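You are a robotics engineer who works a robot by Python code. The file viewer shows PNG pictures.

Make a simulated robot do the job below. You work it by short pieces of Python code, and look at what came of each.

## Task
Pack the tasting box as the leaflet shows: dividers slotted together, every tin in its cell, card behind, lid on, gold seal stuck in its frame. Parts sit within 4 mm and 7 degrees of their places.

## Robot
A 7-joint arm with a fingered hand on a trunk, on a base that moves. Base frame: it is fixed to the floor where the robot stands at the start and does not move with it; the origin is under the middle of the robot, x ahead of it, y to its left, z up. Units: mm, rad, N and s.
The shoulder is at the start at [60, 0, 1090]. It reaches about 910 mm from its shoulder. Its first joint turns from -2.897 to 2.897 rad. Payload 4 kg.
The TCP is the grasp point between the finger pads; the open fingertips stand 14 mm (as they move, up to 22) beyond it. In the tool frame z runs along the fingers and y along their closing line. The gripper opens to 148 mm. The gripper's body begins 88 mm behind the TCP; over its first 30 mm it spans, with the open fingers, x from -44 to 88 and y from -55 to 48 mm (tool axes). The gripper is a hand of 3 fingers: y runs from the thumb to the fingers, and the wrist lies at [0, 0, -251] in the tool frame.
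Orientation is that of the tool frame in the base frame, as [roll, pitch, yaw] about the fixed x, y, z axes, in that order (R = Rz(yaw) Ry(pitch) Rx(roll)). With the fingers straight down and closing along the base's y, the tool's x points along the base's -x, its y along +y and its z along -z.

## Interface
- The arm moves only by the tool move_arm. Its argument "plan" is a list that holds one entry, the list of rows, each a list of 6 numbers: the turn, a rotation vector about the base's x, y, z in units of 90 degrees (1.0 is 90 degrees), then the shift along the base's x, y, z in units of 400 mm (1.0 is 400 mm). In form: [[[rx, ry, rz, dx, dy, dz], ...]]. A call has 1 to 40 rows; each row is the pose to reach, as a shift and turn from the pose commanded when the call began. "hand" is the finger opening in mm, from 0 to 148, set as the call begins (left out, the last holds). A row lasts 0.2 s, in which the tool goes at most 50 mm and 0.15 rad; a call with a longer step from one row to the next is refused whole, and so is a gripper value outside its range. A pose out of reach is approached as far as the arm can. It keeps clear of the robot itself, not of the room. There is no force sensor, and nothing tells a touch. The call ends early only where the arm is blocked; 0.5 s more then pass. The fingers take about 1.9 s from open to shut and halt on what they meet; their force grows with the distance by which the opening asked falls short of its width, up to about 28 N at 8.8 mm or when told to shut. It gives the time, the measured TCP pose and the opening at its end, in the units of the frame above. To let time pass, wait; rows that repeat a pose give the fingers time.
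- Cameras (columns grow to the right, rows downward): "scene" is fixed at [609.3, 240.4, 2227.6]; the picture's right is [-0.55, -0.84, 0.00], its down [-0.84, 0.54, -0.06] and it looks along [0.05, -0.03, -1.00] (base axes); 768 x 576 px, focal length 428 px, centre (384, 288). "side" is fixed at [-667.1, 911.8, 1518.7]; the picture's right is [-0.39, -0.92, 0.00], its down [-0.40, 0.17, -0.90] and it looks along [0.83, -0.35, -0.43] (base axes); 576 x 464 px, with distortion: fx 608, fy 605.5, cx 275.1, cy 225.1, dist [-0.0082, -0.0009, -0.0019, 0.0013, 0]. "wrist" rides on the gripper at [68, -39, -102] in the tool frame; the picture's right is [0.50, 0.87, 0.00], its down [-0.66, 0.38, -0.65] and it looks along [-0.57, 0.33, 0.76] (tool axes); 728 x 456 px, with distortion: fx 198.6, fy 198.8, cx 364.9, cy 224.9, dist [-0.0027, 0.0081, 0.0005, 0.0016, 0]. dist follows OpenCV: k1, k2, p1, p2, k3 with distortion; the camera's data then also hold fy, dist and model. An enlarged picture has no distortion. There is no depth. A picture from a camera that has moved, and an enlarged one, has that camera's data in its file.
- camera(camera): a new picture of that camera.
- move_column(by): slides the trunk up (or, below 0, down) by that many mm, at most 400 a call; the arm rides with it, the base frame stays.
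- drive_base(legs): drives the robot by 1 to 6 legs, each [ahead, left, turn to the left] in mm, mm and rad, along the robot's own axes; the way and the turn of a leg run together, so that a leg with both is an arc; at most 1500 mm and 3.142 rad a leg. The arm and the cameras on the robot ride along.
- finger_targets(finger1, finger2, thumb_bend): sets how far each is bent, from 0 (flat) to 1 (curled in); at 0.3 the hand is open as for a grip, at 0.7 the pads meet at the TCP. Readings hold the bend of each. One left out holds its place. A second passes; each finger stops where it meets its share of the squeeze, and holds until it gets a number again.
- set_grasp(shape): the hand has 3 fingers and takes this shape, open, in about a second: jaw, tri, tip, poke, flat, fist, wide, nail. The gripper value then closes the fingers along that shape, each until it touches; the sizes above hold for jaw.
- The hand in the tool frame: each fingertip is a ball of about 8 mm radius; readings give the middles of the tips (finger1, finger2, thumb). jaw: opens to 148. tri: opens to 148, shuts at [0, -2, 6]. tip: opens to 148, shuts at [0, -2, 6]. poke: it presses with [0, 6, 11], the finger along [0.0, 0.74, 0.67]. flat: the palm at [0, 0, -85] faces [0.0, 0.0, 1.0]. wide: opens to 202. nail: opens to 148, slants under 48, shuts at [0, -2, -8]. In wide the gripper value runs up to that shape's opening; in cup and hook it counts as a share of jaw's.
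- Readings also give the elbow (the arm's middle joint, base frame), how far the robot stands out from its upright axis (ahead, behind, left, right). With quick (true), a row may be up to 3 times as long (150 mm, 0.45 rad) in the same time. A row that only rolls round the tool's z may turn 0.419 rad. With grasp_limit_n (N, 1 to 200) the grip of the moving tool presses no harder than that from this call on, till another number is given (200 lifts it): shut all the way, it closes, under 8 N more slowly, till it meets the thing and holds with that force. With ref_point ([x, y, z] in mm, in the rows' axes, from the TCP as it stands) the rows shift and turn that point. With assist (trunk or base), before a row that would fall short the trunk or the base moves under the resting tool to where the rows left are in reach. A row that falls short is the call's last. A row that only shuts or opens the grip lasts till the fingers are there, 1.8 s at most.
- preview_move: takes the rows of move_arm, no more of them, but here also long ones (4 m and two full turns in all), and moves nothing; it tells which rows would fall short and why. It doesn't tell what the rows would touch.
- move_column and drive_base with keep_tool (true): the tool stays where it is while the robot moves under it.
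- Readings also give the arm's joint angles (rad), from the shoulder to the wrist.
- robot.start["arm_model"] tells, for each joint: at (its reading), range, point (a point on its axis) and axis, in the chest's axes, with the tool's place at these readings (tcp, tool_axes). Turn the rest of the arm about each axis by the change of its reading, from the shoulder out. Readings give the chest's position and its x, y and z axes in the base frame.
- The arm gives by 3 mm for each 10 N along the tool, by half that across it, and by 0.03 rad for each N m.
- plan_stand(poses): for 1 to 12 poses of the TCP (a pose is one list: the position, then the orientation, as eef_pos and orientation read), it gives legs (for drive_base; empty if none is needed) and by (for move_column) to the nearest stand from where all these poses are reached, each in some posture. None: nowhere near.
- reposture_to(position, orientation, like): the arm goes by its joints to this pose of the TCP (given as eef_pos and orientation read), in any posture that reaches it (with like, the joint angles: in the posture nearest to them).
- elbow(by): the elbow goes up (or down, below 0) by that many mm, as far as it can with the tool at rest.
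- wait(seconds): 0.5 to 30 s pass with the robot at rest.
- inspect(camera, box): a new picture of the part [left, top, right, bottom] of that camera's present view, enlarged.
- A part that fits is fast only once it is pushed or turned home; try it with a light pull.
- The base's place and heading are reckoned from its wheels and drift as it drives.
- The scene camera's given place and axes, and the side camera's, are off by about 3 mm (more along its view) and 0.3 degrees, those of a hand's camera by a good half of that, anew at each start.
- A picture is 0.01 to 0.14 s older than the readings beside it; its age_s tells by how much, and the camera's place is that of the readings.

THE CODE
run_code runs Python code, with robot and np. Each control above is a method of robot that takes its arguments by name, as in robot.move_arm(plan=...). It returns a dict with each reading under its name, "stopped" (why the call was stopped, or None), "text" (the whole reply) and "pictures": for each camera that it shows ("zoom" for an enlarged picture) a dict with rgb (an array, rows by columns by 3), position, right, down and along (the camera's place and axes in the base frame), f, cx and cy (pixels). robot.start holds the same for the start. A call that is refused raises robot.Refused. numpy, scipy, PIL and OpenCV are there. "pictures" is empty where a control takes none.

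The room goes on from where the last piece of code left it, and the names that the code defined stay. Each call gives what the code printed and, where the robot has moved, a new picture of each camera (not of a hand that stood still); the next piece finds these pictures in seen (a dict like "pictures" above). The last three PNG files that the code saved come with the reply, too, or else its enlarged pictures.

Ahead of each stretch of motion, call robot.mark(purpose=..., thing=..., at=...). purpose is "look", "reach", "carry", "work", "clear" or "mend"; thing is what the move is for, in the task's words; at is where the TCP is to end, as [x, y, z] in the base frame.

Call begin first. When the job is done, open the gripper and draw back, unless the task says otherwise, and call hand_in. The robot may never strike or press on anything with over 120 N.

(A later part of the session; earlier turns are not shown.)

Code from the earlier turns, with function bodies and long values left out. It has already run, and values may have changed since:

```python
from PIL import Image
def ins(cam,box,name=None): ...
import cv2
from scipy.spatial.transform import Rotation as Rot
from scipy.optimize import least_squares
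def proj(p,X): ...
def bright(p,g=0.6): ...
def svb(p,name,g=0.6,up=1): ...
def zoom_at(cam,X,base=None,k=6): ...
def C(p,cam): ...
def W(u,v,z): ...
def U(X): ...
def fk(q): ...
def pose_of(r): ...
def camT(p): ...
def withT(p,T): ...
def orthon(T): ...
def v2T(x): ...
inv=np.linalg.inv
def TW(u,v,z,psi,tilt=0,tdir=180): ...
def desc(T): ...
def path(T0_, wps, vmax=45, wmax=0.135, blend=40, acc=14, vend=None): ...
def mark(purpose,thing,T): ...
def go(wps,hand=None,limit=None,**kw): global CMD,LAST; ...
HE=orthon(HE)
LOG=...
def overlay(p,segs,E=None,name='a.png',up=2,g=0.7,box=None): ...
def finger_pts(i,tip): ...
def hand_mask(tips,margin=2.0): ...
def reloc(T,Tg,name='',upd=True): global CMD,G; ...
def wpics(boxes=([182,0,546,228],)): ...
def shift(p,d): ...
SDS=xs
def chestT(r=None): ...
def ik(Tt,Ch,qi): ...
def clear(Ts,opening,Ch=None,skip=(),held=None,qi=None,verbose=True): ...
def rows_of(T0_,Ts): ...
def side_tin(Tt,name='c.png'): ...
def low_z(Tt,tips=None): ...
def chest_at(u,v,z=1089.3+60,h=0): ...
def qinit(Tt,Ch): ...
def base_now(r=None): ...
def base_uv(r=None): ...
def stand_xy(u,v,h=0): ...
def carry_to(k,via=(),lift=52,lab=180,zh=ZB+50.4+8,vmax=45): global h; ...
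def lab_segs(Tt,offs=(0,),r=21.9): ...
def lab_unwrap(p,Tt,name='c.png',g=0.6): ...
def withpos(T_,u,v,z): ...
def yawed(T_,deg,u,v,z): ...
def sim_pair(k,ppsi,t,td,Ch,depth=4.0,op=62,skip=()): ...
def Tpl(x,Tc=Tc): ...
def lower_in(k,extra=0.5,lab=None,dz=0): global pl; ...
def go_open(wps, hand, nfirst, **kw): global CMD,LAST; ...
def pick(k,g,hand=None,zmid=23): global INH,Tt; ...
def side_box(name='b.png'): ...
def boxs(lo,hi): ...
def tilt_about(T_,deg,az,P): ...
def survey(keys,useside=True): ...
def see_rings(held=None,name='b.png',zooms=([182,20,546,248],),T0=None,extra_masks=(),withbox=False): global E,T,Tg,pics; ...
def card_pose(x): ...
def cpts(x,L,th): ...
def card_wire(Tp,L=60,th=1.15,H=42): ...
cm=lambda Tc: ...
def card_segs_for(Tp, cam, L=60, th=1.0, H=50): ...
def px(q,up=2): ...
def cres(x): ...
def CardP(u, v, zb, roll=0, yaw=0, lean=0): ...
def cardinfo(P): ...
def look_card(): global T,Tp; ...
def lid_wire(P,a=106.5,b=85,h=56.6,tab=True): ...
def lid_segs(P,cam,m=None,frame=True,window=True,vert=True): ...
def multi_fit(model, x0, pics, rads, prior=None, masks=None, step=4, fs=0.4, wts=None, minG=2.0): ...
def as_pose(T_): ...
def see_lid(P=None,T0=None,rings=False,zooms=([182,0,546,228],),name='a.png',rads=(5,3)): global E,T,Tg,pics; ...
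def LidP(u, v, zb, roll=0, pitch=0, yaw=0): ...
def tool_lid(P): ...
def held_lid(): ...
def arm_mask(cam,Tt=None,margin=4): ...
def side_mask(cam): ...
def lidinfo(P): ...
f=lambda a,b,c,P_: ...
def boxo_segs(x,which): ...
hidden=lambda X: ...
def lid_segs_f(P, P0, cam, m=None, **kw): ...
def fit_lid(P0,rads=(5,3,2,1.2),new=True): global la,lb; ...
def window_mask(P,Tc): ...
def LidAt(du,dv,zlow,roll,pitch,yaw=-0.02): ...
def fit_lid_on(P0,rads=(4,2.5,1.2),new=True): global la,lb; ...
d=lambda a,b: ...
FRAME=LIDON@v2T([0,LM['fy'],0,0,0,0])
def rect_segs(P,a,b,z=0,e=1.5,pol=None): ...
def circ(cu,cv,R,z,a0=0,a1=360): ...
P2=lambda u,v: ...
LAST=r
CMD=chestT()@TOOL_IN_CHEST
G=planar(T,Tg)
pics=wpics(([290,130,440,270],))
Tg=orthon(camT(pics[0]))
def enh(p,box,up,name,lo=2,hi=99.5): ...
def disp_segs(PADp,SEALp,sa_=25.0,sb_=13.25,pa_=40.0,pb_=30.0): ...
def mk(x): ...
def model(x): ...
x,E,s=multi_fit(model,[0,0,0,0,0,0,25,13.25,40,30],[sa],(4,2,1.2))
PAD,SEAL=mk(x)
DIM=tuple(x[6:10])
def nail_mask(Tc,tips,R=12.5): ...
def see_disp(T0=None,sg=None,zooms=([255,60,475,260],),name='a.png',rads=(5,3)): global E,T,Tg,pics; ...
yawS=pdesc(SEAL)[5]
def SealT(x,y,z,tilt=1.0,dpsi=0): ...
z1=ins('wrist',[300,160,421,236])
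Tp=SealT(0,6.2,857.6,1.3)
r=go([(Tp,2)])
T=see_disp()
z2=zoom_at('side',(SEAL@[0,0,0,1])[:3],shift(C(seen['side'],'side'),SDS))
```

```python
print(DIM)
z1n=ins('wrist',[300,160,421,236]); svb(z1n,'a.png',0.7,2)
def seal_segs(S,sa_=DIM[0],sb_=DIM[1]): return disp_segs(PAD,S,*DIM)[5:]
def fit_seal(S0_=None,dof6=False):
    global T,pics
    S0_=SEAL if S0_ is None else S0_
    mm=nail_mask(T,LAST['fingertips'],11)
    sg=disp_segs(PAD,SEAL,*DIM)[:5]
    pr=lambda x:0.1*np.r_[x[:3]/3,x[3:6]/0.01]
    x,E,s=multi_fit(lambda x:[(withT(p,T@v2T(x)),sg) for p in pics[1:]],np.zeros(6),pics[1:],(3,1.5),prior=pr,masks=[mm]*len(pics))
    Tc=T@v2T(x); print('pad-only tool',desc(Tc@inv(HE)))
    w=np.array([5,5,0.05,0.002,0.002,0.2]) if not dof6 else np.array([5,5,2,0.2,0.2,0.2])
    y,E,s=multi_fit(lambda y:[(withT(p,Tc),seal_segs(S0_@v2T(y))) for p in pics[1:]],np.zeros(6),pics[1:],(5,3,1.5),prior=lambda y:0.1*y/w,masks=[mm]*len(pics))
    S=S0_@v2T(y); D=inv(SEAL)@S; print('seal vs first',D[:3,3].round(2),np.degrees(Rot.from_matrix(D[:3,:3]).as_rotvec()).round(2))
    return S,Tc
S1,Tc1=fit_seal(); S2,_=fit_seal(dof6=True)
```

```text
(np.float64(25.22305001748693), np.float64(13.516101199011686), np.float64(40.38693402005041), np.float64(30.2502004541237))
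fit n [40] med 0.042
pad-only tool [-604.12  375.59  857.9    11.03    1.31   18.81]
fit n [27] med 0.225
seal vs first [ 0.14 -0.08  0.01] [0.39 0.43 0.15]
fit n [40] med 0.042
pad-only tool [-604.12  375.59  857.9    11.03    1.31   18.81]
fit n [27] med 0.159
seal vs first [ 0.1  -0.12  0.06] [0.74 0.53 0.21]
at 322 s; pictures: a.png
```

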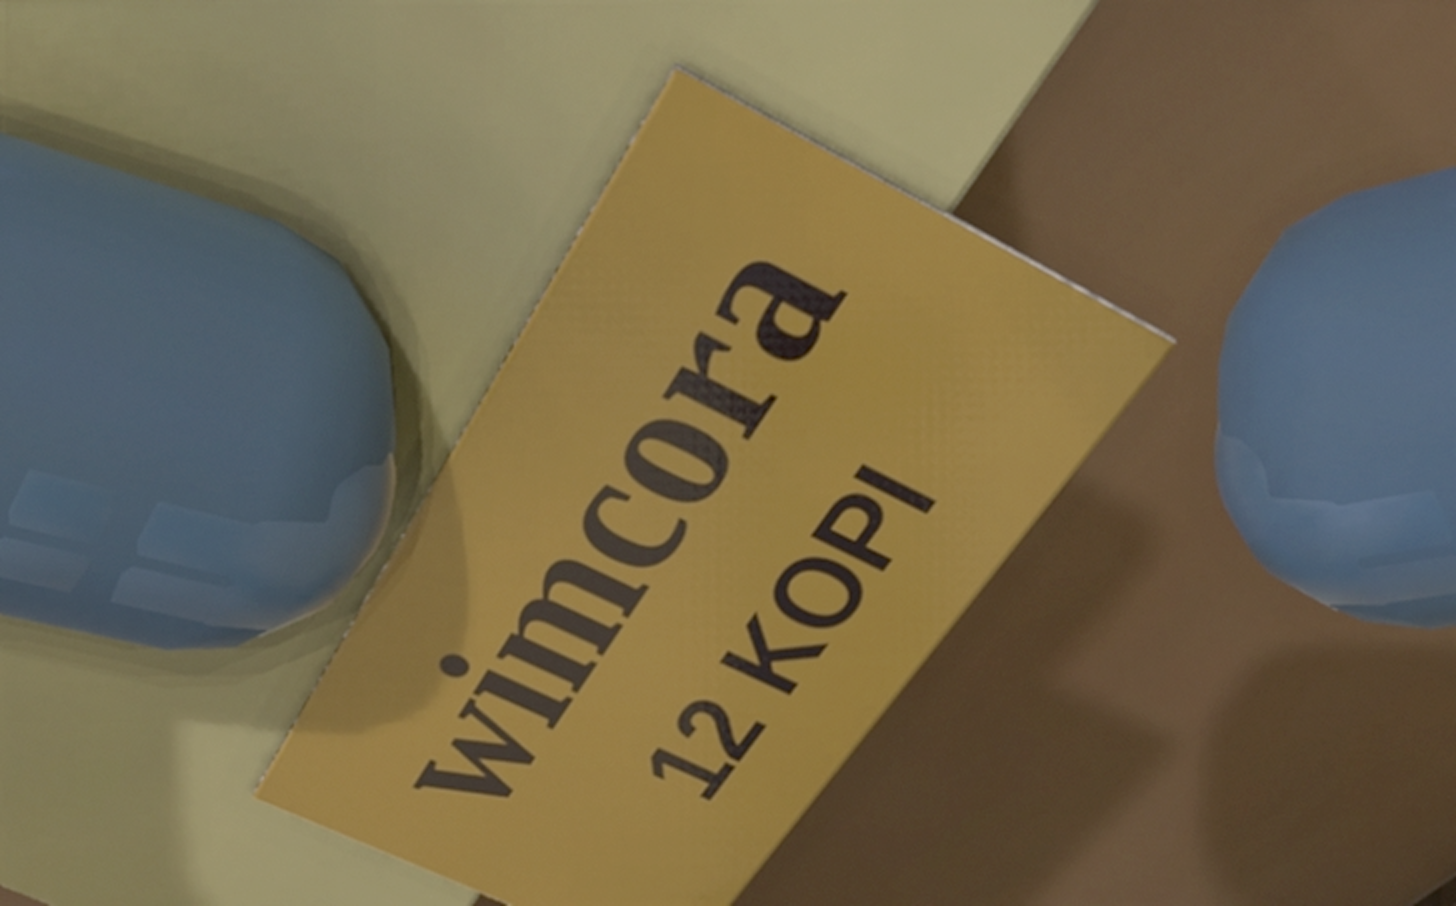

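```python
reloc(T,Tg,'seal down')
Tp=SealT(0,3.8,857.6,1.3)
r=go([(Tp,2)],hand=42,limit=5)
print(r['fingertips'],r['bend'],r['opening'])
T=see_disp(sg=disp_segs(PAD,SEAL,*DIM)[:5])
S2,_=fit_seal(dof6=True)
z2=zoom_at('side',(SEAL@[0,0,0,1])[:3],shift(C(seen['side'],'side'),SDS)); svb(z2,'b.png',0.7,2)
z1n=ins('wrist',[300,160,440,248]); svb(z1n,'a.png',0.7,2)
```

```text
vision [-604.06  375.61  857.92   11.1     1.3    19.8 ] | minus cmd [-0.43  0.13  0.32  0.08]
t 323.2 read [-607.11  373.75  857.52   10.5     1.11   34.95] cmd [-604.09  373.13  857.6    11.02    1.3 ] open 40.4 tips [[23.5, 13.4, -9.4], [-22.9, 12.9, -8.9], [0.3, -28.5, -8.9]] q [0.332, 1.326, -0.103, 0.63, 0.094, 1.204, -0.225] stop None
[[23.5, 13.4, -9.4], [-22.9, 12.9, -8.9], [0.3, -28.5, -8.9]] [0.65, 0.65, 0.52] 40.4
fit n [80] med 0.062
fit n [40] med 0.047
tool [-603.97  373.58  857.75   10.56    1.06    5.76] minus cmd [ 0.13  0.45  0.15 -0.46]
read [-607.11  373.75  857.52   10.5     1.11   34.95]
tips in the seal frame [[-23.4, 18.0, 6.4], [23.0, 17.1, 5.9], [-0.5, -24.1, 6.7]]
fit n [40] med 0.032
pad-only tool [-603.98  373.57  857.72   10.55    1.08    7.26]
fit n [19] med 0.094
seal vs first [ 0.97  0.03 -0.5 ] [ 1.14  0.49 -0.68]
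at 323 s; pictures: scene, wrist, side, b.png, a.png
```

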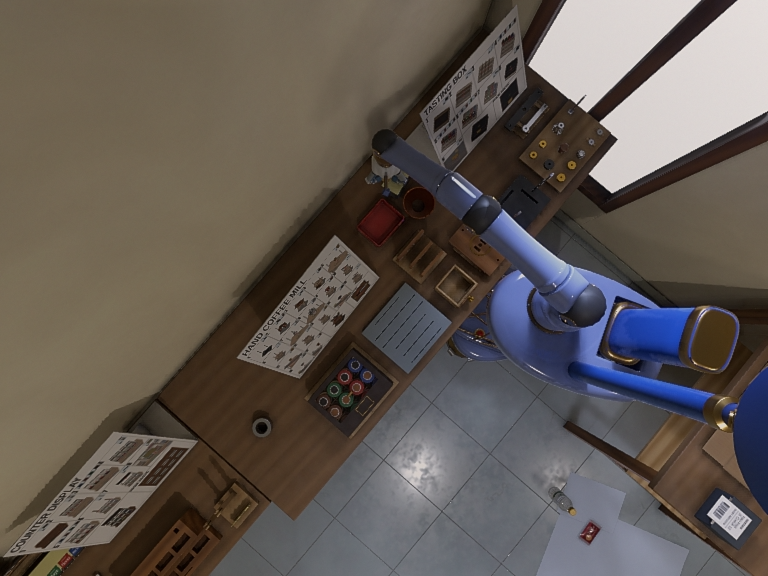

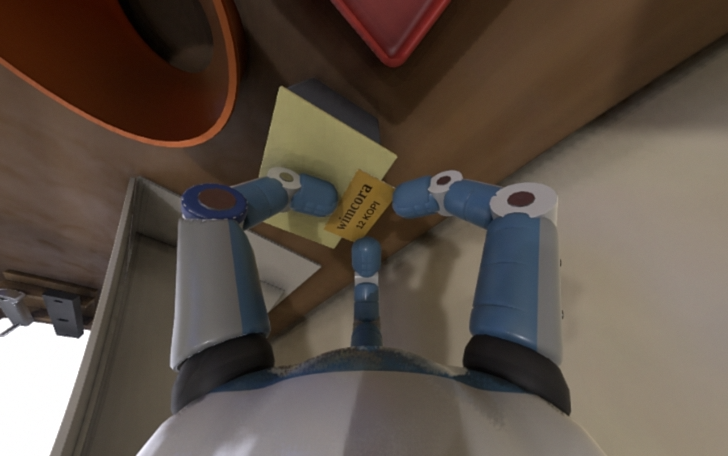

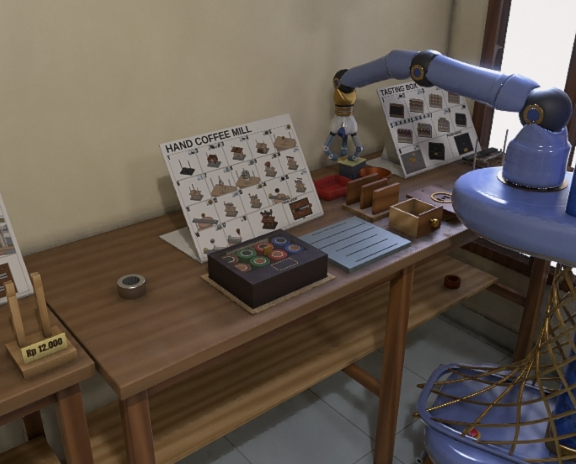

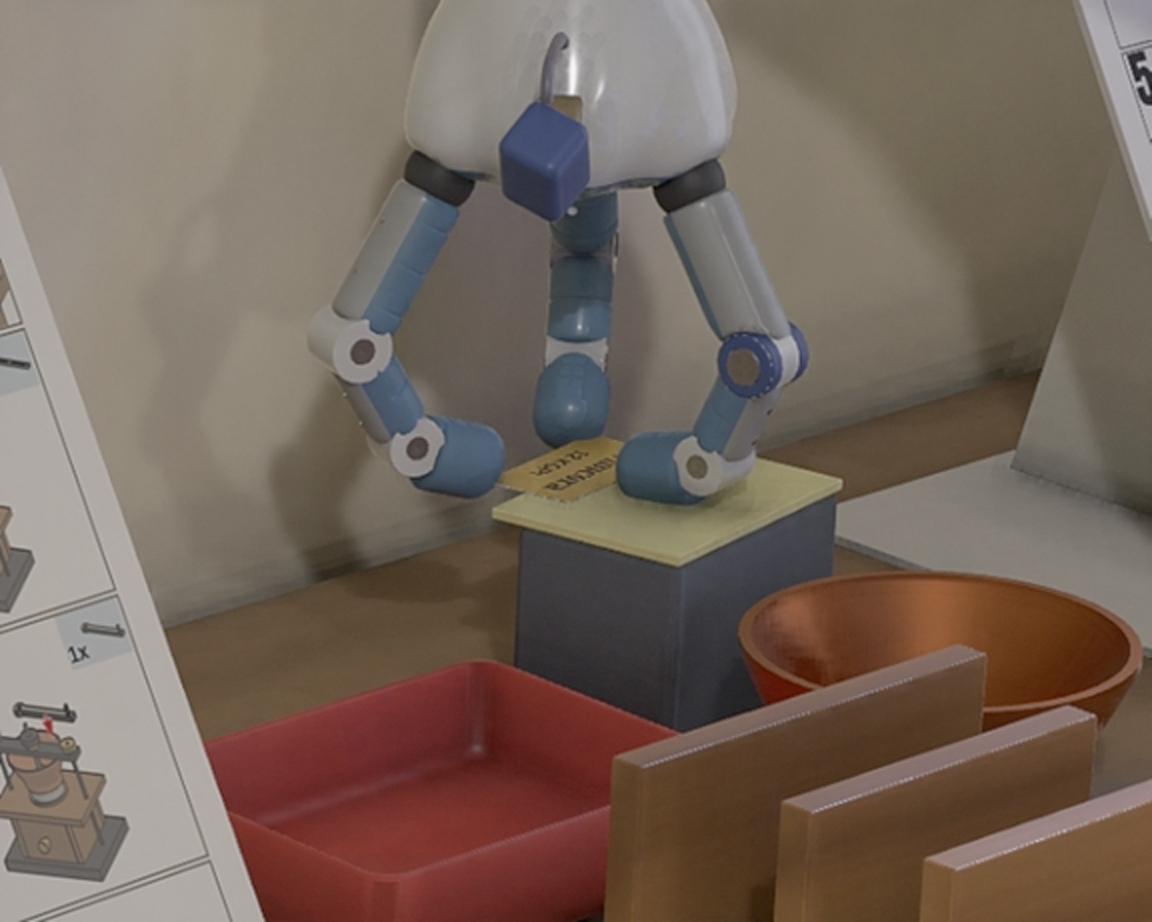

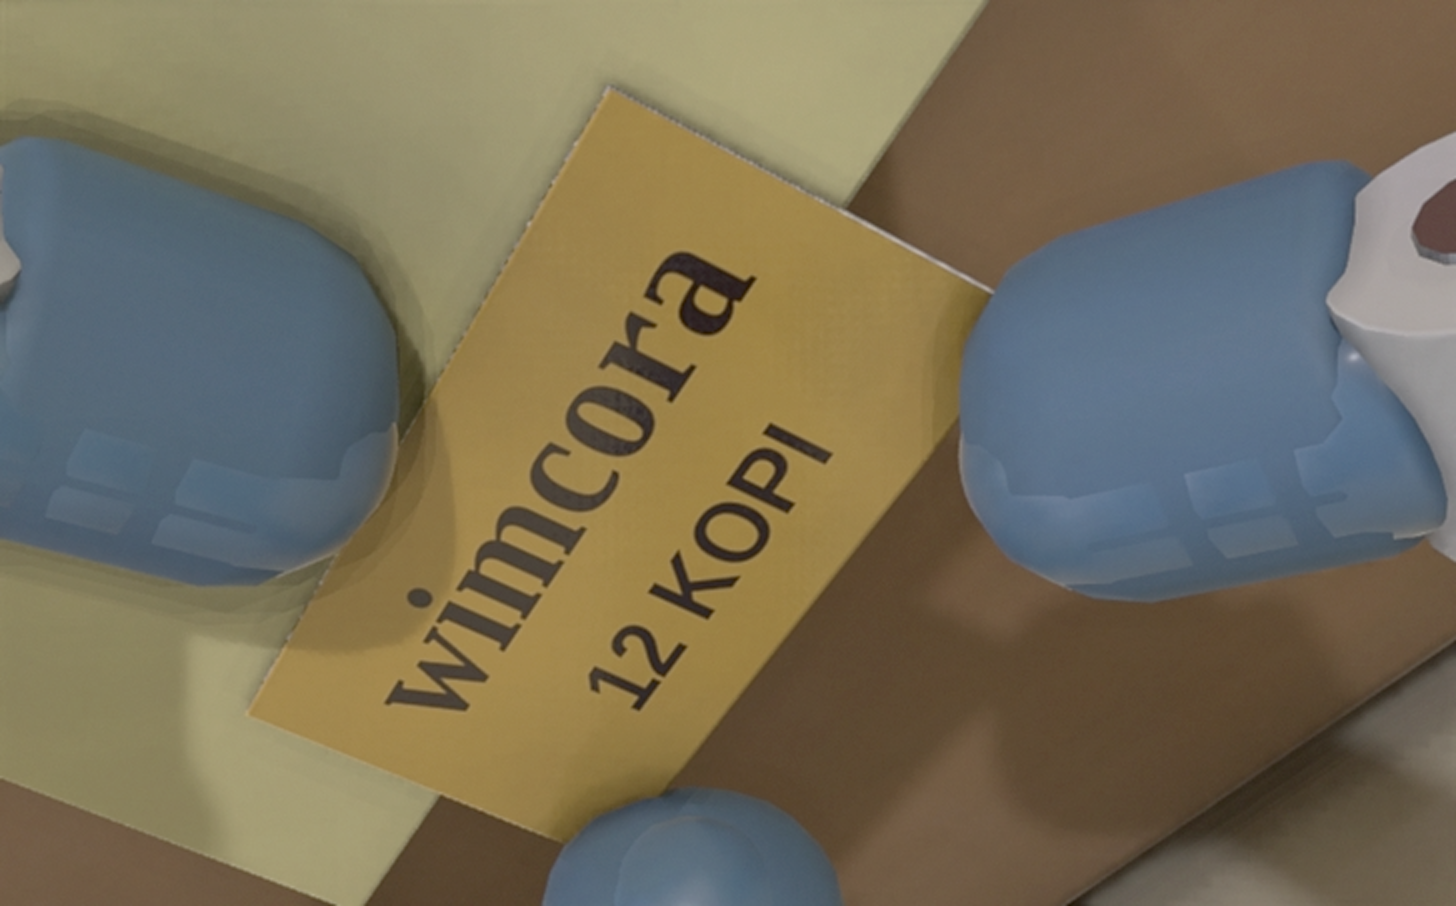

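```python
from scipy.ndimage import map_coordinates, gaussian_filter
Told=[l for l in LOG if l['name']=='seal near'][0]['T']
def gray(p): return np.log(p['rgb'].astype(float)[...,:2].mean(2)+8)
gx,gy=np.meshgrid(np.arange(-24,24.01,0.15),np.arange(-12.3,12.31,0.15))
GP=np.c_[gx.ravel(),gy.ravel(),np.zeros(gx.size),np.ones(gx.size)]
def samp(p,S,g=None):
    g=gray(p) if g is None else g
    q=proj(p,(GP@S.T)[:,:3]); return map_coordinates(g,[q[:,1],q[:,0]],order=1,mode='nearest').reshape(gx.shape)
def ink(a): 
    bg=cv2.morphologyEx(a.astype(np.float32),cv2.MORPH_CLOSE,np.ones((15,15),np.uint8)); return np.clip(bg-a,0,0.5)
TPL=ink(samp(withT(z1,Told),SEAL))
def fit_text(ps,S0_,sig=(6,3,1.5),w=np.array([5,5,3,0.3,0.3,0.3]),roi=None):
    gs=[gray(p) for p in ps]; y=np.zeros(6)
    roi=(np.abs(gx)<22)&(np.abs(gy)<10) if roi is None else roi
    for sg_ in sig:
        t=gaussian_filter(TPL,sg_)
        def res(y):
            S=S0_@v2T(y); return np.r_[np.concatenate([(gaussian_filter(ink(samp(p,S,g)),sg_)-t)[roi][::3] for p,g in zip(ps,gs)]),0.05*y/w]
        s=least_squares(res,y,x_scale=[1,1,1,0.03,0.03,0.03],diff_step=None,jac=lambda y:np.array([(res(y+d)-res(y-d))/(2*np.abs(d).sum()) for d in np.diag([.05,.05,.1,.004,.003,.003])]).T,loss='soft_l1',f_scale=0.05,max_nfev=15); y=s.x
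    S=S0_@v2T(y); print('text rms',np.sqrt(np.mean(s.fun**2)).round(4)); return S
def rel(A,B,name=''):
    D=inv(A)@B; print(name,D[:3,3].round(2),np.degrees(Rot.from_matrix(D[:3,:3]).as_rotvec()).round(2)); return D
S3=fit_text([withT(z1n,T)],SEAL); rel(SEAL,S3,'seal vs first')
a=np.vstack([TPL,ink(samp(withT(z1n,T),S3))]); Image.fromarray((255-a*500).clip(0,255).astype(np.uint8)).resize((a.shape[1]*3,a.shape[0]*3)).save('a.png')
```

```text
text rms 0.0087
seal vs first [ 0.02 -0.01  0.07] [-0.21 -0.05 -0.11]
at 323 s; pictures: a.png
```

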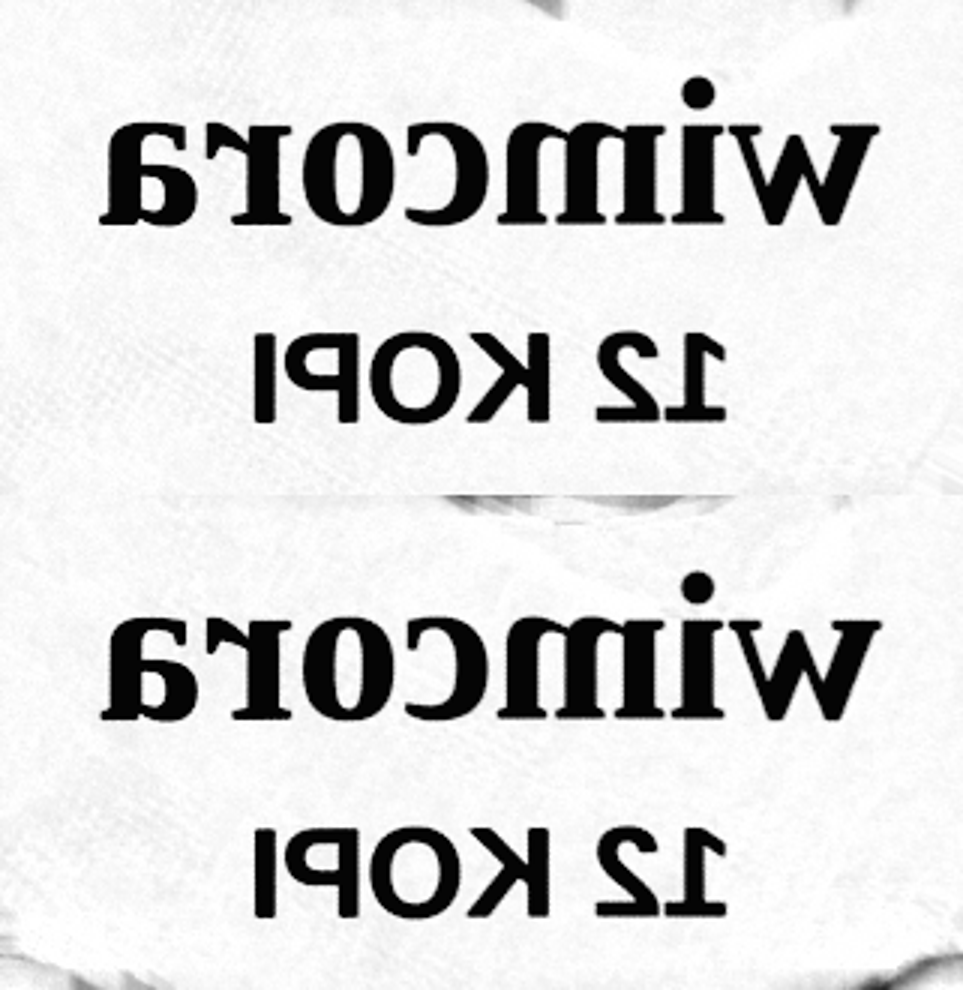

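```python
print(desc(T@inv(HE)), yawS)
```

```text
[-603.97  373.58  857.75   10.56    1.06    5.76] 11.018844318470238
at 323 s; pictures: none, as the robot has not moved
```

```python
reloc(T,Tg,'seal edge touch')
def PinchT(y,z,r_=38.0,tilt=4.0,x=0.0,S=None):
    S=SEAL if S is None else S
    Tt=TW(0,0,0,yawS+60,tilt,yawS+180); mid=np.array([0.433*r_,-0.25*r_,5.7])
    Tt[:3,3]=(S@[x,y,z,1])[:3]-Tt[:3,:3]@mid; return Tt
Ch=chestT(); qn=np.array(LAST['joint angles'])
for tl in (1,2,3,4,5):
    Tp=PinchT(10,0.5,tilt=tl); q,e=ik(Tp,Ch,qn+[0,0,0,0,0,0,-1]); wr=(Tp@[0,0,-251,1])[:3]; sh=(Ch@[60,0,0,1])[:3]
    print(tl,desc(Tp),q.round(2),round(e,1),'wrist dist',np.linalg.norm(wr-sh).round(1))
Tp=PinchT(10,0.5); print([((inv(SEAL)@Tp@np.r_[t_,1])[:3]).round(1).tolist() for t_ in ([32.9,19,5.7],[-32.9,19,5.7],[0,-38,5.7])])
print(np.array(finger_pts(0,[32.9,19,5.7])).round(1))
clear([PinchT(10,0.5,44),PinchT(10,20,44)],72,qi=q,skip=('pad',))
Rz180=np.diag([-1.,-1,1,1]); SH=inv(Tp)@SEAL
for al in (0,8,15):
    Sf=FRAME@Rz180@v2T(np.r_[0,0,7,np.radians(al),0,0]); Tf=Sf@inv(SH); q,e=ik(Tf,Ch,np.array([-0.9,1.2,0,0.8,0,1.1,-2.9])); wr=(Tf@[0,0,-251,1])[:3]
    print(al,desc(Tf),q.round(2),round(e,1),np.linalg.norm(wr-sh).round(1))
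```

```text
vision [-603.97  373.58  857.75   10.56    1.06    5.76] | minus cmd [ 0.13  0.45  0.15 -0.46]
1 [-599.29  397.76  867.03   71.02    1.   -168.98] [ 0.36  1.51 -0.01  0.23  0.01  1.39 -1.25] 0.1 wrist dist 664.1
2 [-599.31  397.66  867.36   71.02    2.   -168.98] [ 0.36  1.4  -0.01  0.45  0.02  1.26 -1.25] 0.0 wrist dist 659.7
3 [-599.34  397.54  867.69   71.02    3.   -168.98] [ 0.36  1.35 -0.01  0.54  0.02  1.19 -1.25] 0.0 wrist dist 655.3
4 [-599.36  397.43  868.01   71.02    4.   -168.98] [ 0.36  1.32 -0.01  0.62  0.03  1.14 -1.26] 0.0 wrist dist 650.9
5 [-599.38  397.3   868.33   71.02    5.   -168.98] [ 0.36  1.29 -0.01  0.68  0.03  1.09 -1.26] 0.0 wrist dist 646.5
[[-32.9, 10.0, 0.5], [-0.0, 66.9, 4.5], [32.9, 10.0, 0.5]]
[[ 33.8  19.5 -88. ]
 [ 50.2  29.  -40.6]
 [ 45.   26.  -10.3]
 [ 32.9  19.    5.7]]
ik err 0.0 q4 min 0.57 q7 -1.25 -1.25 [((10.6, 0, 19), 'wall')]
0 [  -0.49  -84.01  876.8  -119.89    4.09   -0.77] [-0.89  1.19  0.01  0.86  0.07  1.12 -2.98] 0.0 630.7
8 [  -0.49  -82.68  880.7  -119.89   12.09   -0.19] [-0.77  1.26  0.2   0.72  0.    1.24 -3.  ] 0.0 643.4
15 [  -0.49  -81.08  883.93 -119.88   19.09   -0.08] [-0.68  1.38  0.45  0.53 -0.13  1.39 -3.  ] 0.0 655.9
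at 323 s; pictures: none, as the robot has not moved
```

```python
def PinchT(y,z,r_=38.0,tilt=4.0,x=0.0,S=None):
    S=SEAL if S is None else S
    Tt=TW(0,0,0,yawS-60,tilt,yawS+180); mid=np.array([-0.433*r_,-0.25*r_,5.7])
    Tt[:3,3]=(S@[x,y,z,1])[:3]-Tt[:3,:3]@mid; return Tt
def tips_in(S,Tt,tips): return [((inv(S)@Tt@np.r_[t_,1])[:3]).round(1).tolist() for t_ in tips]
Tp=PinchT(10,0.5); print(desc(Tp),tips_in(SEAL,Tp,([32.9,19,5.7],[-32.9,19,5.7],[0,-38,5.7])))
qp,e=ik(Tp,Ch,qn+[0,0,0,0,0,0,1]); print(qp.round(2),e)
SH=inv(Tp)@SEAL
for al in (0,8,15):
    Sf=FRAME@Rz180@v2T(np.r_[0,0,7,np.radians(al),0,0]); Tf=Sf@inv(SH); q,e=ik(Tf,Ch,np.array([-0.9,1.2,0,0.8,0,1.1,-0.9])); wr=(Tf@[0,0,-251,1])[:3]
    print(al,desc(Tf),q.round(2),round(e,1),np.linalg.norm(wr-sh).round(1))
Tup=SealT(0,8,892,0.0)
clear([Tup],148)
Thov=PinchT(10.5,14,42.5)
Tmid=TW(*U(SealT(0,12,892)[:3,3]),yawS-40,3,yawS+180)
Ts=path(Tup,[(Tmid,45),(Thov,12)]); print(len(Ts))
for k,T_ in enumerate(Ts):
    op=max(69,148-max(0,k-1)*14); print(k,op,desc(T_)[:4],end=' '); clear([T_],op,qi=qn+[0,0,0,0,0,0,k/len(Ts)])
clear([PinchT(10.5,0.5,42.5)],69,qi=qp)
# check of the wall's foot in the present wrist picture
pw=withT(pics[0],T); a=cv2.resize(bright(pw,0.6),None,fx=2,fy=2,interpolation=cv2.INTER_CUBIC)
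for vv,col in ((478,(0,255,0)),(468,(255,0,0))):
    for uu in np.arange(-800,-480,12):
        q=proj(pw,W(uu,vv,800)); cv2.circle(a,tuple(np.round(q*2+0.5).astype(int)),2,col,-1)
Image.fromarray(a).save('a.png')
```

```text
[-599.36  397.43  868.01  -48.98    4.   -168.98] [[0.0, 66.9, 4.5], [32.9, 10.0, 0.5], [-32.9, 10.0, 0.5]]
[ 0.36  1.32 -0.01  0.62  0.03  1.14  0.84] 0.0002666254883825418
0 [ -0.49 -84.01 876.8  120.11   4.09  -0.77] [-0.89  1.19  0.    0.86  0.07  1.12 -0.89] 0.0 630.7
8 [ -0.49 -82.68 880.7  120.11  12.09  -0.19] [-0.83  1.26  0.01  0.72  0.19  1.25 -0.98] 0.0 643.4
15 [ -0.49 -81.08 883.93 120.12  19.09  -0.08] [-0.79  1.35  0.02  0.53  0.29  1.4  -1.02] 0.0 655.9
ik err 0.0 q4 min 0.67 q7 -0.21 -0.21 [((14.8, 0, 44), 'pad'), ((18.2, 0, 44), 'hopper')]
18
0 148 [-603.25  377.43  892.      9.21] ik err 0.0 q4 min 0.68 q7 -0.18 -0.18 [((14.6, 0, 44), 'pad'), ((17.8, 0, 44), 'hopper')]
1 148 [-603.18  377.83  892.      5.16] ik err 0.0 q4 min 0.69 q7 -0.11 -0.11 [((14.3, 0, 44), 'pad'), ((17.1, 0, 44), 'hopper')]
2 134 [-603.06  378.44  892.     -1.12] ik err 0.0 q4 min 0.7 q7 0.0 0.0 [((12.9, 0, 44), 'pad'), ((19.1, 0, 44), 'hopper')]
3 120 [-602.91  379.17  892.     -8.56] ik err 0.0 q4 min 0.72 q7 0.13 0.13 [((12.5, 0, 44), 'pad'), ((24.0, 0, 44), 'hopper')]
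4 106 [-602.77  379.9   892.    -16.  ] ik err 0.0 q4 min 0.74 q7 0.26 0.26 [((12.2, 0, 44), 'pad')]
5 92 [-602.64  380.57  891.99  -22.73] ik err 0.0 q4 min 0.76 q7 0.37 0.37 [((12.1, 0, 44), 'pad')]
6 78 [-602.4   381.83  891.5   -27.26] ik err 0.0 q4 min 0.76 q7 0.45 0.45 [((11.7, 0, 44), 'pad')]
7 69 [-602.16  383.03  890.92  -29.71] ik err 0.0 q4 min 0.76 q7 0.49 0.49 [((11.3, 0, 44), 'pad')]
8 69 [-601.92  384.28  890.27  -31.69] ik err 0.0 q4 min 0.75 q7 0.53 0.53 [((10.6, 0, 44), 'pad')]
9 69 [-601.63  385.77  889.48  -33.68] ik err 0.0 q4 min 0.74 q7 0.56 0.56 [((9.8, 0, 44), 'pad')]
10 69 [-601.29  387.51  888.55  -35.67] ik err 0.0 q4 min 0.72 q7 0.6 0.6 [((8.9, 0, 44), 'pad'), ((27.5, 0, 4), 'wall')]
11 69 [-600.92  389.39  887.52  -37.65] ik err 0.0 q4 min 0.7 q7 0.64 0.64 [((7.9, 0, 44), 'pad'), ((24.9, 0, 4), 'wall')]
12 69 [-600.56  391.28  886.49  -39.64] ik err 0.0 q4 min 0.68 q7 0.67 0.67 [((6.9, 0, 44), 'pad'), ((22.3, 0, 4), 'wall')]
13 69 [-600.19  393.16  885.47  -41.63] ik err 0.0 q4 min 0.66 q7 0.71 0.71 [((5.9, 0, 44), 'pad'), ((19.9, 0, 4), 'wall')]
14 69 [-599.82  395.04  884.44  -43.62] ik err 0.0 q4 min 0.64 q7 0.74 0.74 [((4.9, 0, 44), 'pad'), ((17.4, 0, 4), 'wall')]
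15 69 [-599.46  396.92  883.41  -45.61] ik err 0.0 q4 min 0.62 q7 0.78 0.78 [((3.9, 0, 44), 'pad'), ((15.1, 0, 4), 'wall')]
16 69 [-599.09  398.81  882.38  -47.59] ik err 0.0 q4 min 0.6 q7 0.81 0.81 [((2.9, 0, 44), 'pad'), ((12.8, 0, 4), 'wall')]
17 69 [-598.83  400.12  881.67  -48.98] ik err 0.0 q4 min 0.58 q7 0.84 0.84 [((2.2, 0, 29), 'pad'), ((11.3, 0, 4), 'wall')]
ik err 0.0 q4 min 0.57 q7 0.84 0.84 [((-11.3, 0, 29), 'pad'), ((11.3, 0, 4), 'wall')]
at 323 s; pictures: a.png
```

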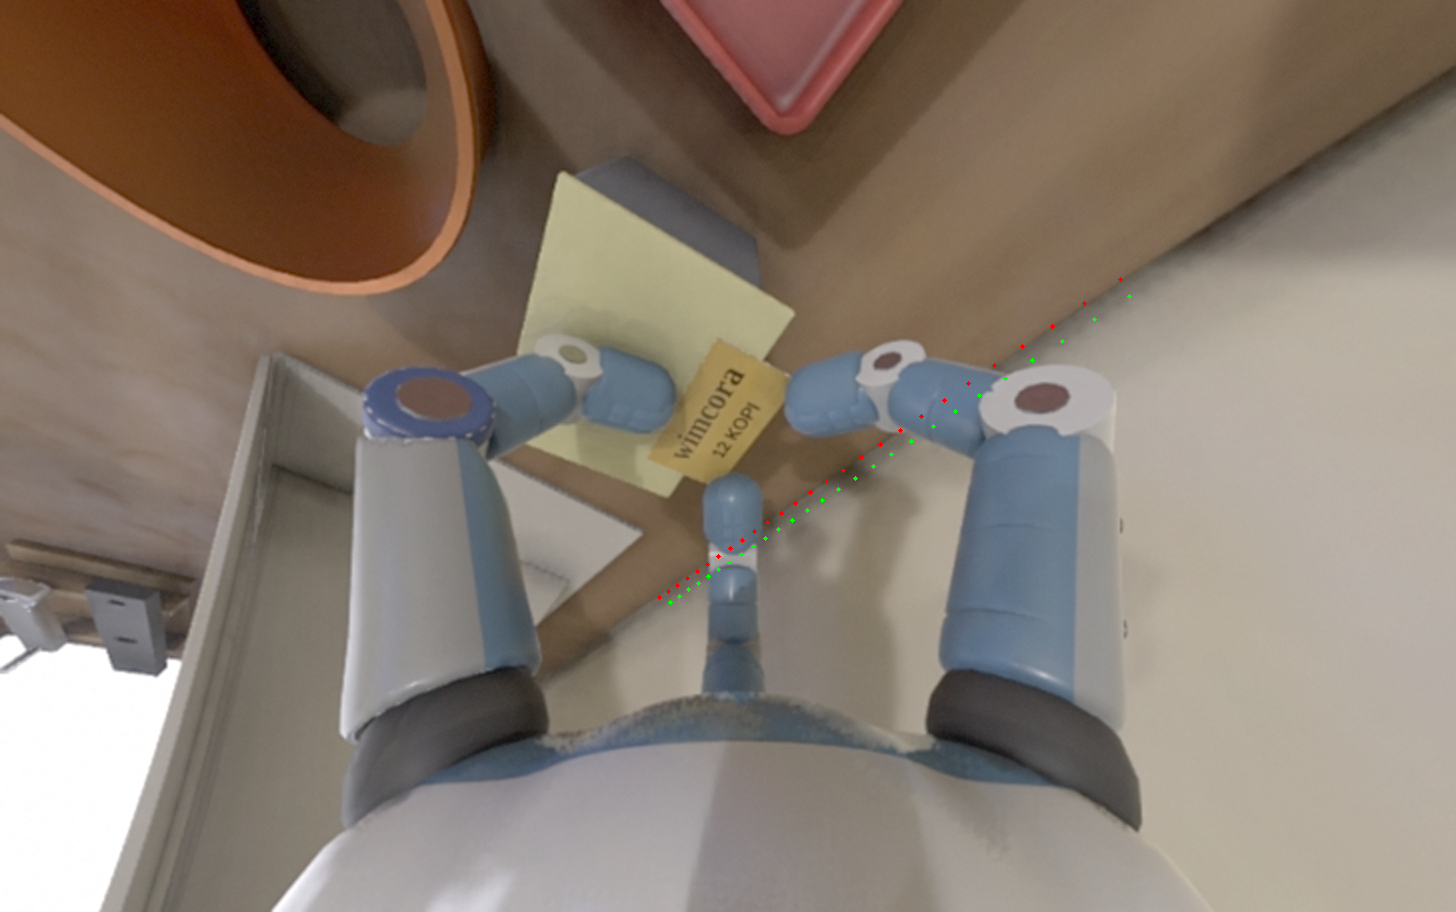

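```python
Tup=SealT(0,8,890,0.0)
mark('reach','gold seal',PinchT(10,0.5,38,5))
r=go([(SealT(0,7.0,858.3,1.1),1.5),(SealT(0,7.5,866,1.0),8),(Tup,20)],hand=48,limit=12,blend=[1.5,5])
T=see_disp(sg=disp_segs(PAD,SEAL,*DIM)[:5],rads=(8,5,3))
S3=fit_text([withT(ins('wrist',[300,130,440,218]),T)],SEAL); rel(SEAL,S3,'seal vs first')
```

```text
t 324.8 read [-605.85  377.82  889.84   11.13    0.32   73.72] cmd [-603.29  377.25  890.     11.02    0.  ] open 49.2 tips [[27.9, 15.7, -8.2], [-28.2, 15.8, -8.2], [-0.2, -31.9, -8.4]] q [0.333, 1.269, -0.099, 0.649, 0.094, 1.229, -0.236] stop None
fit n [67] med 0.055
fit n [32] med 0.04
tool [-603.42  377.55  889.6    11.06    0.29  -15.79] minus cmd [-0.13  0.3  -0.4   0.04]
read [-605.85  377.82  889.84   11.13    0.32   73.72]
tips in the seal frame [[-27.7, 24.0, 37.3], [28.4, 24.1, 37.2], [0.4, -23.6, 37.6]]
text rms 0.0075
seal vs first [-0.06  0.07  0.02] [-0.27 -0.44 -0.09]
at 325 s; pictures: scene, wrist, side, a.png
```

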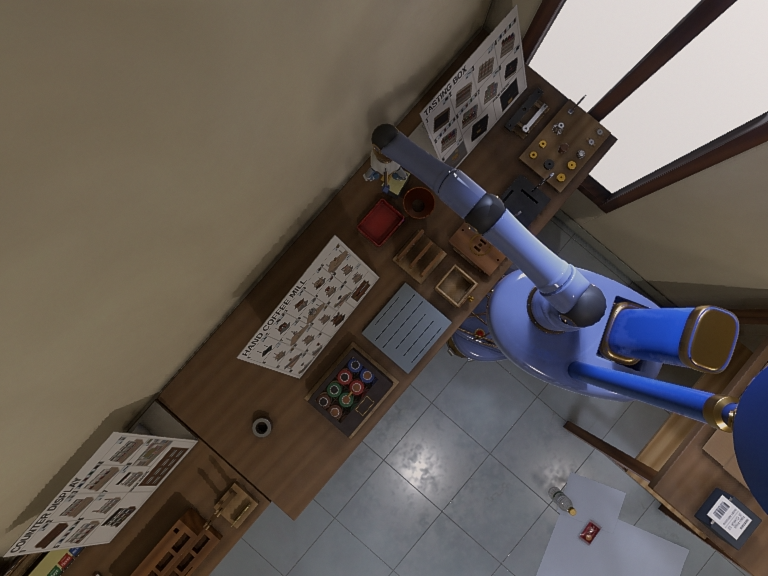

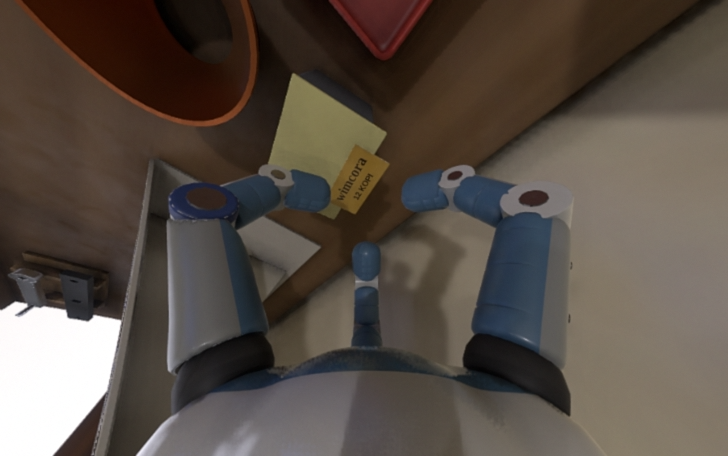

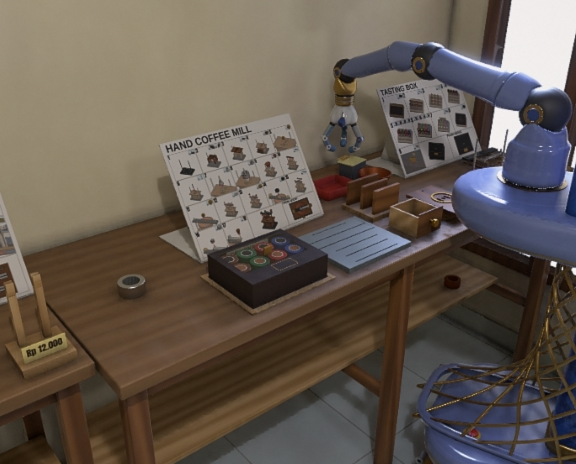

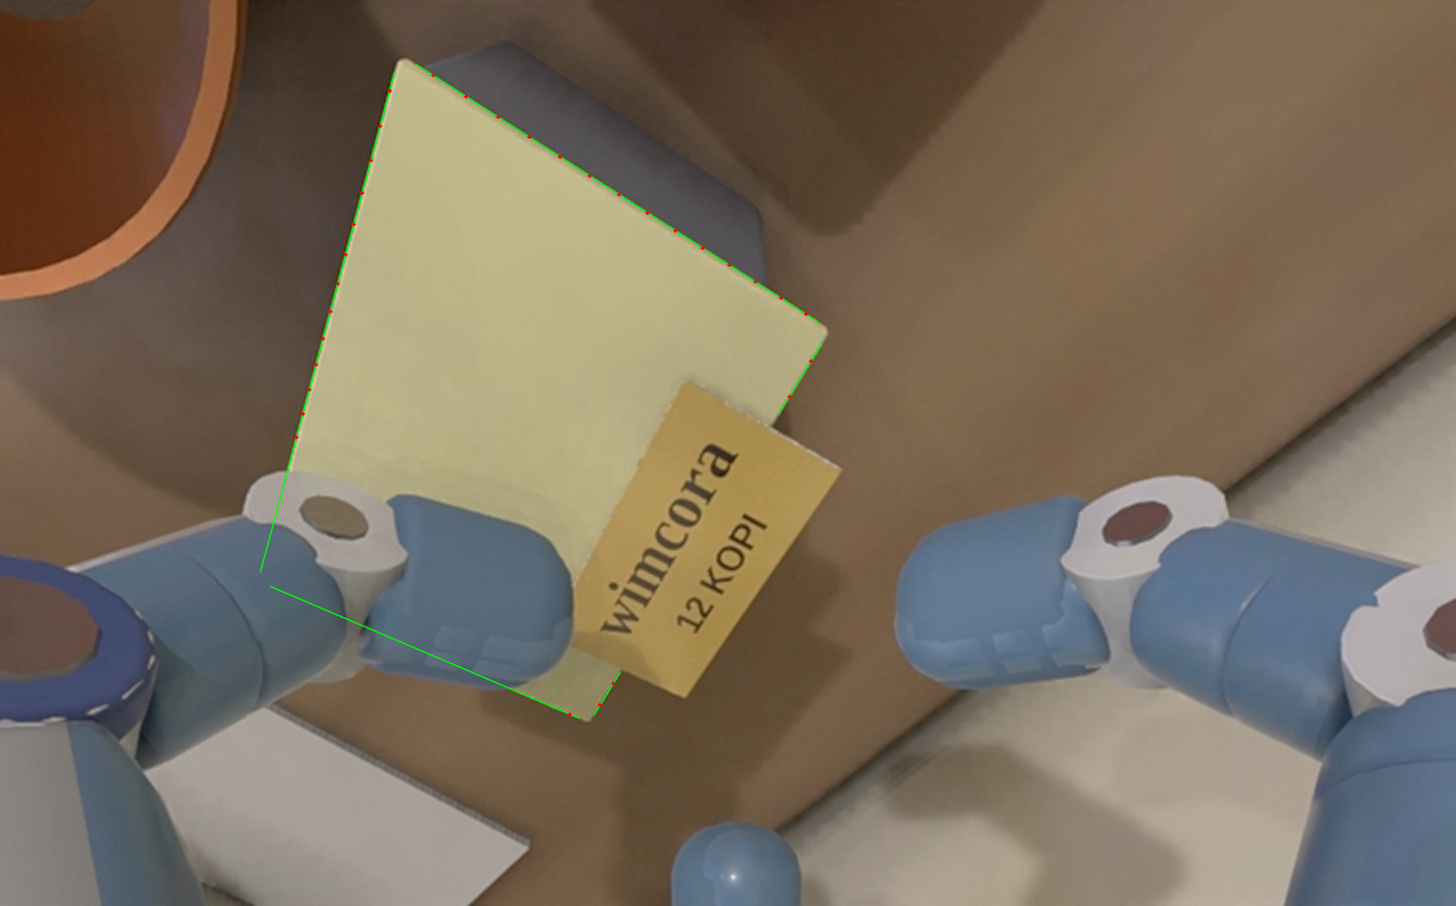

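```python
reloc(T,Tg,'above seal')
LAST=robot.set_grasp(shape='jaw'); print(LAST['opening'],LAST['stopped'])
Thov=PinchT(10.5,12.5,41.7,4.5)
Tmid=TW(*U(SealT(0,12,890)[:3,3]),yawS-44,3.3,yawS+180)
r=go([(Tmid,45),(Thov,14)],hand=67.5,limit=12)
def see_disp2(T0=None,sg=None,zooms=([240,90,500,253],),name='a.png',rads=(8,5,3)):
    global pics,Tg,T,E
    pics=wpics(zooms); Tg=orthon(camT(pics[0])); Tc=CMD@HE if T0 is None else T0
    mm=hand_mask(LAST['fingertips'])(Tc); sg=disp_segs(PAD,SEAL,*DIM) if sg is None else sg
    pr=lambda x:0.1*np.r_[x[:3]/3,x[3:6]/0.01]
    x,E,s=multi_fit(lambda x:[(withT(pics[0],Tc@v2T(x)),sg)],np.zeros(6),pics[:1],rads,prior=pr,masks=[mm],step=2)
    x,E,s=multi_fit(lambda x:[(withT(p,Tc@v2T(x)),sg) for p in pics[1:]],x,pics[1:],(3,1.5),prior=pr,masks=[mm]*len(pics),step=2)
    T=Tc@v2T(x); Tt=T@inv(HE); print('tool',desc(Tt),'minus cmd',desc(Tt)[:4]-desc(CMD)[:4]); print('read',desc(G@pose_of(LAST)))
    print('tips in the seal frame',tips_in(SEAL,Tt,LAST['fingertips']))
    overlay(withT(pics[1],T),sg,E[0],name,up=2); return T
T=see_disp2()
z2=zoom_at('side',(SEAL@[0,15,10,1])[:3],shift(C(seen['side'],'side'),SDS)); svb(z2,'b.png',0.7,2)
```

```text
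vision [-603.42  377.55  889.6    11.06    0.29  -15.79] | minus cmd [-0.13  0.3  -0.4   0.04]
142.5 None
t 329.1 read [-598.93  399.25  881.33  -48.92    4.02 -173.21] cmd [-598.92  399.67  880.32  -48.98    4.5 ] open 67.2 tips [[36.1, 21.5, 5.5], [-35.7, 22.0, 6.4], [0.1, -42.3, 6.4]] q [0.293, 1.325, -0.248, 0.579, 0.267, 1.185, 0.766] stop None
fit n [96] med 0.095
fit n [59] med 0.118
tool [-597.29  399.01  878.42  -48.33    4.18 -178.29] minus cmd [ 1.64 -0.66 -1.89  0.65]
read [-598.93  399.25  881.33  -48.92    4.02 -173.21]
tips in the seal frame [[-1.6, 72.8, 15.5], [35.5, 11.5, 10.6], [-38.1, 9.6, 9.6]]
at 329 s; pictures: scene, wrist, side, a.png, b.png
```

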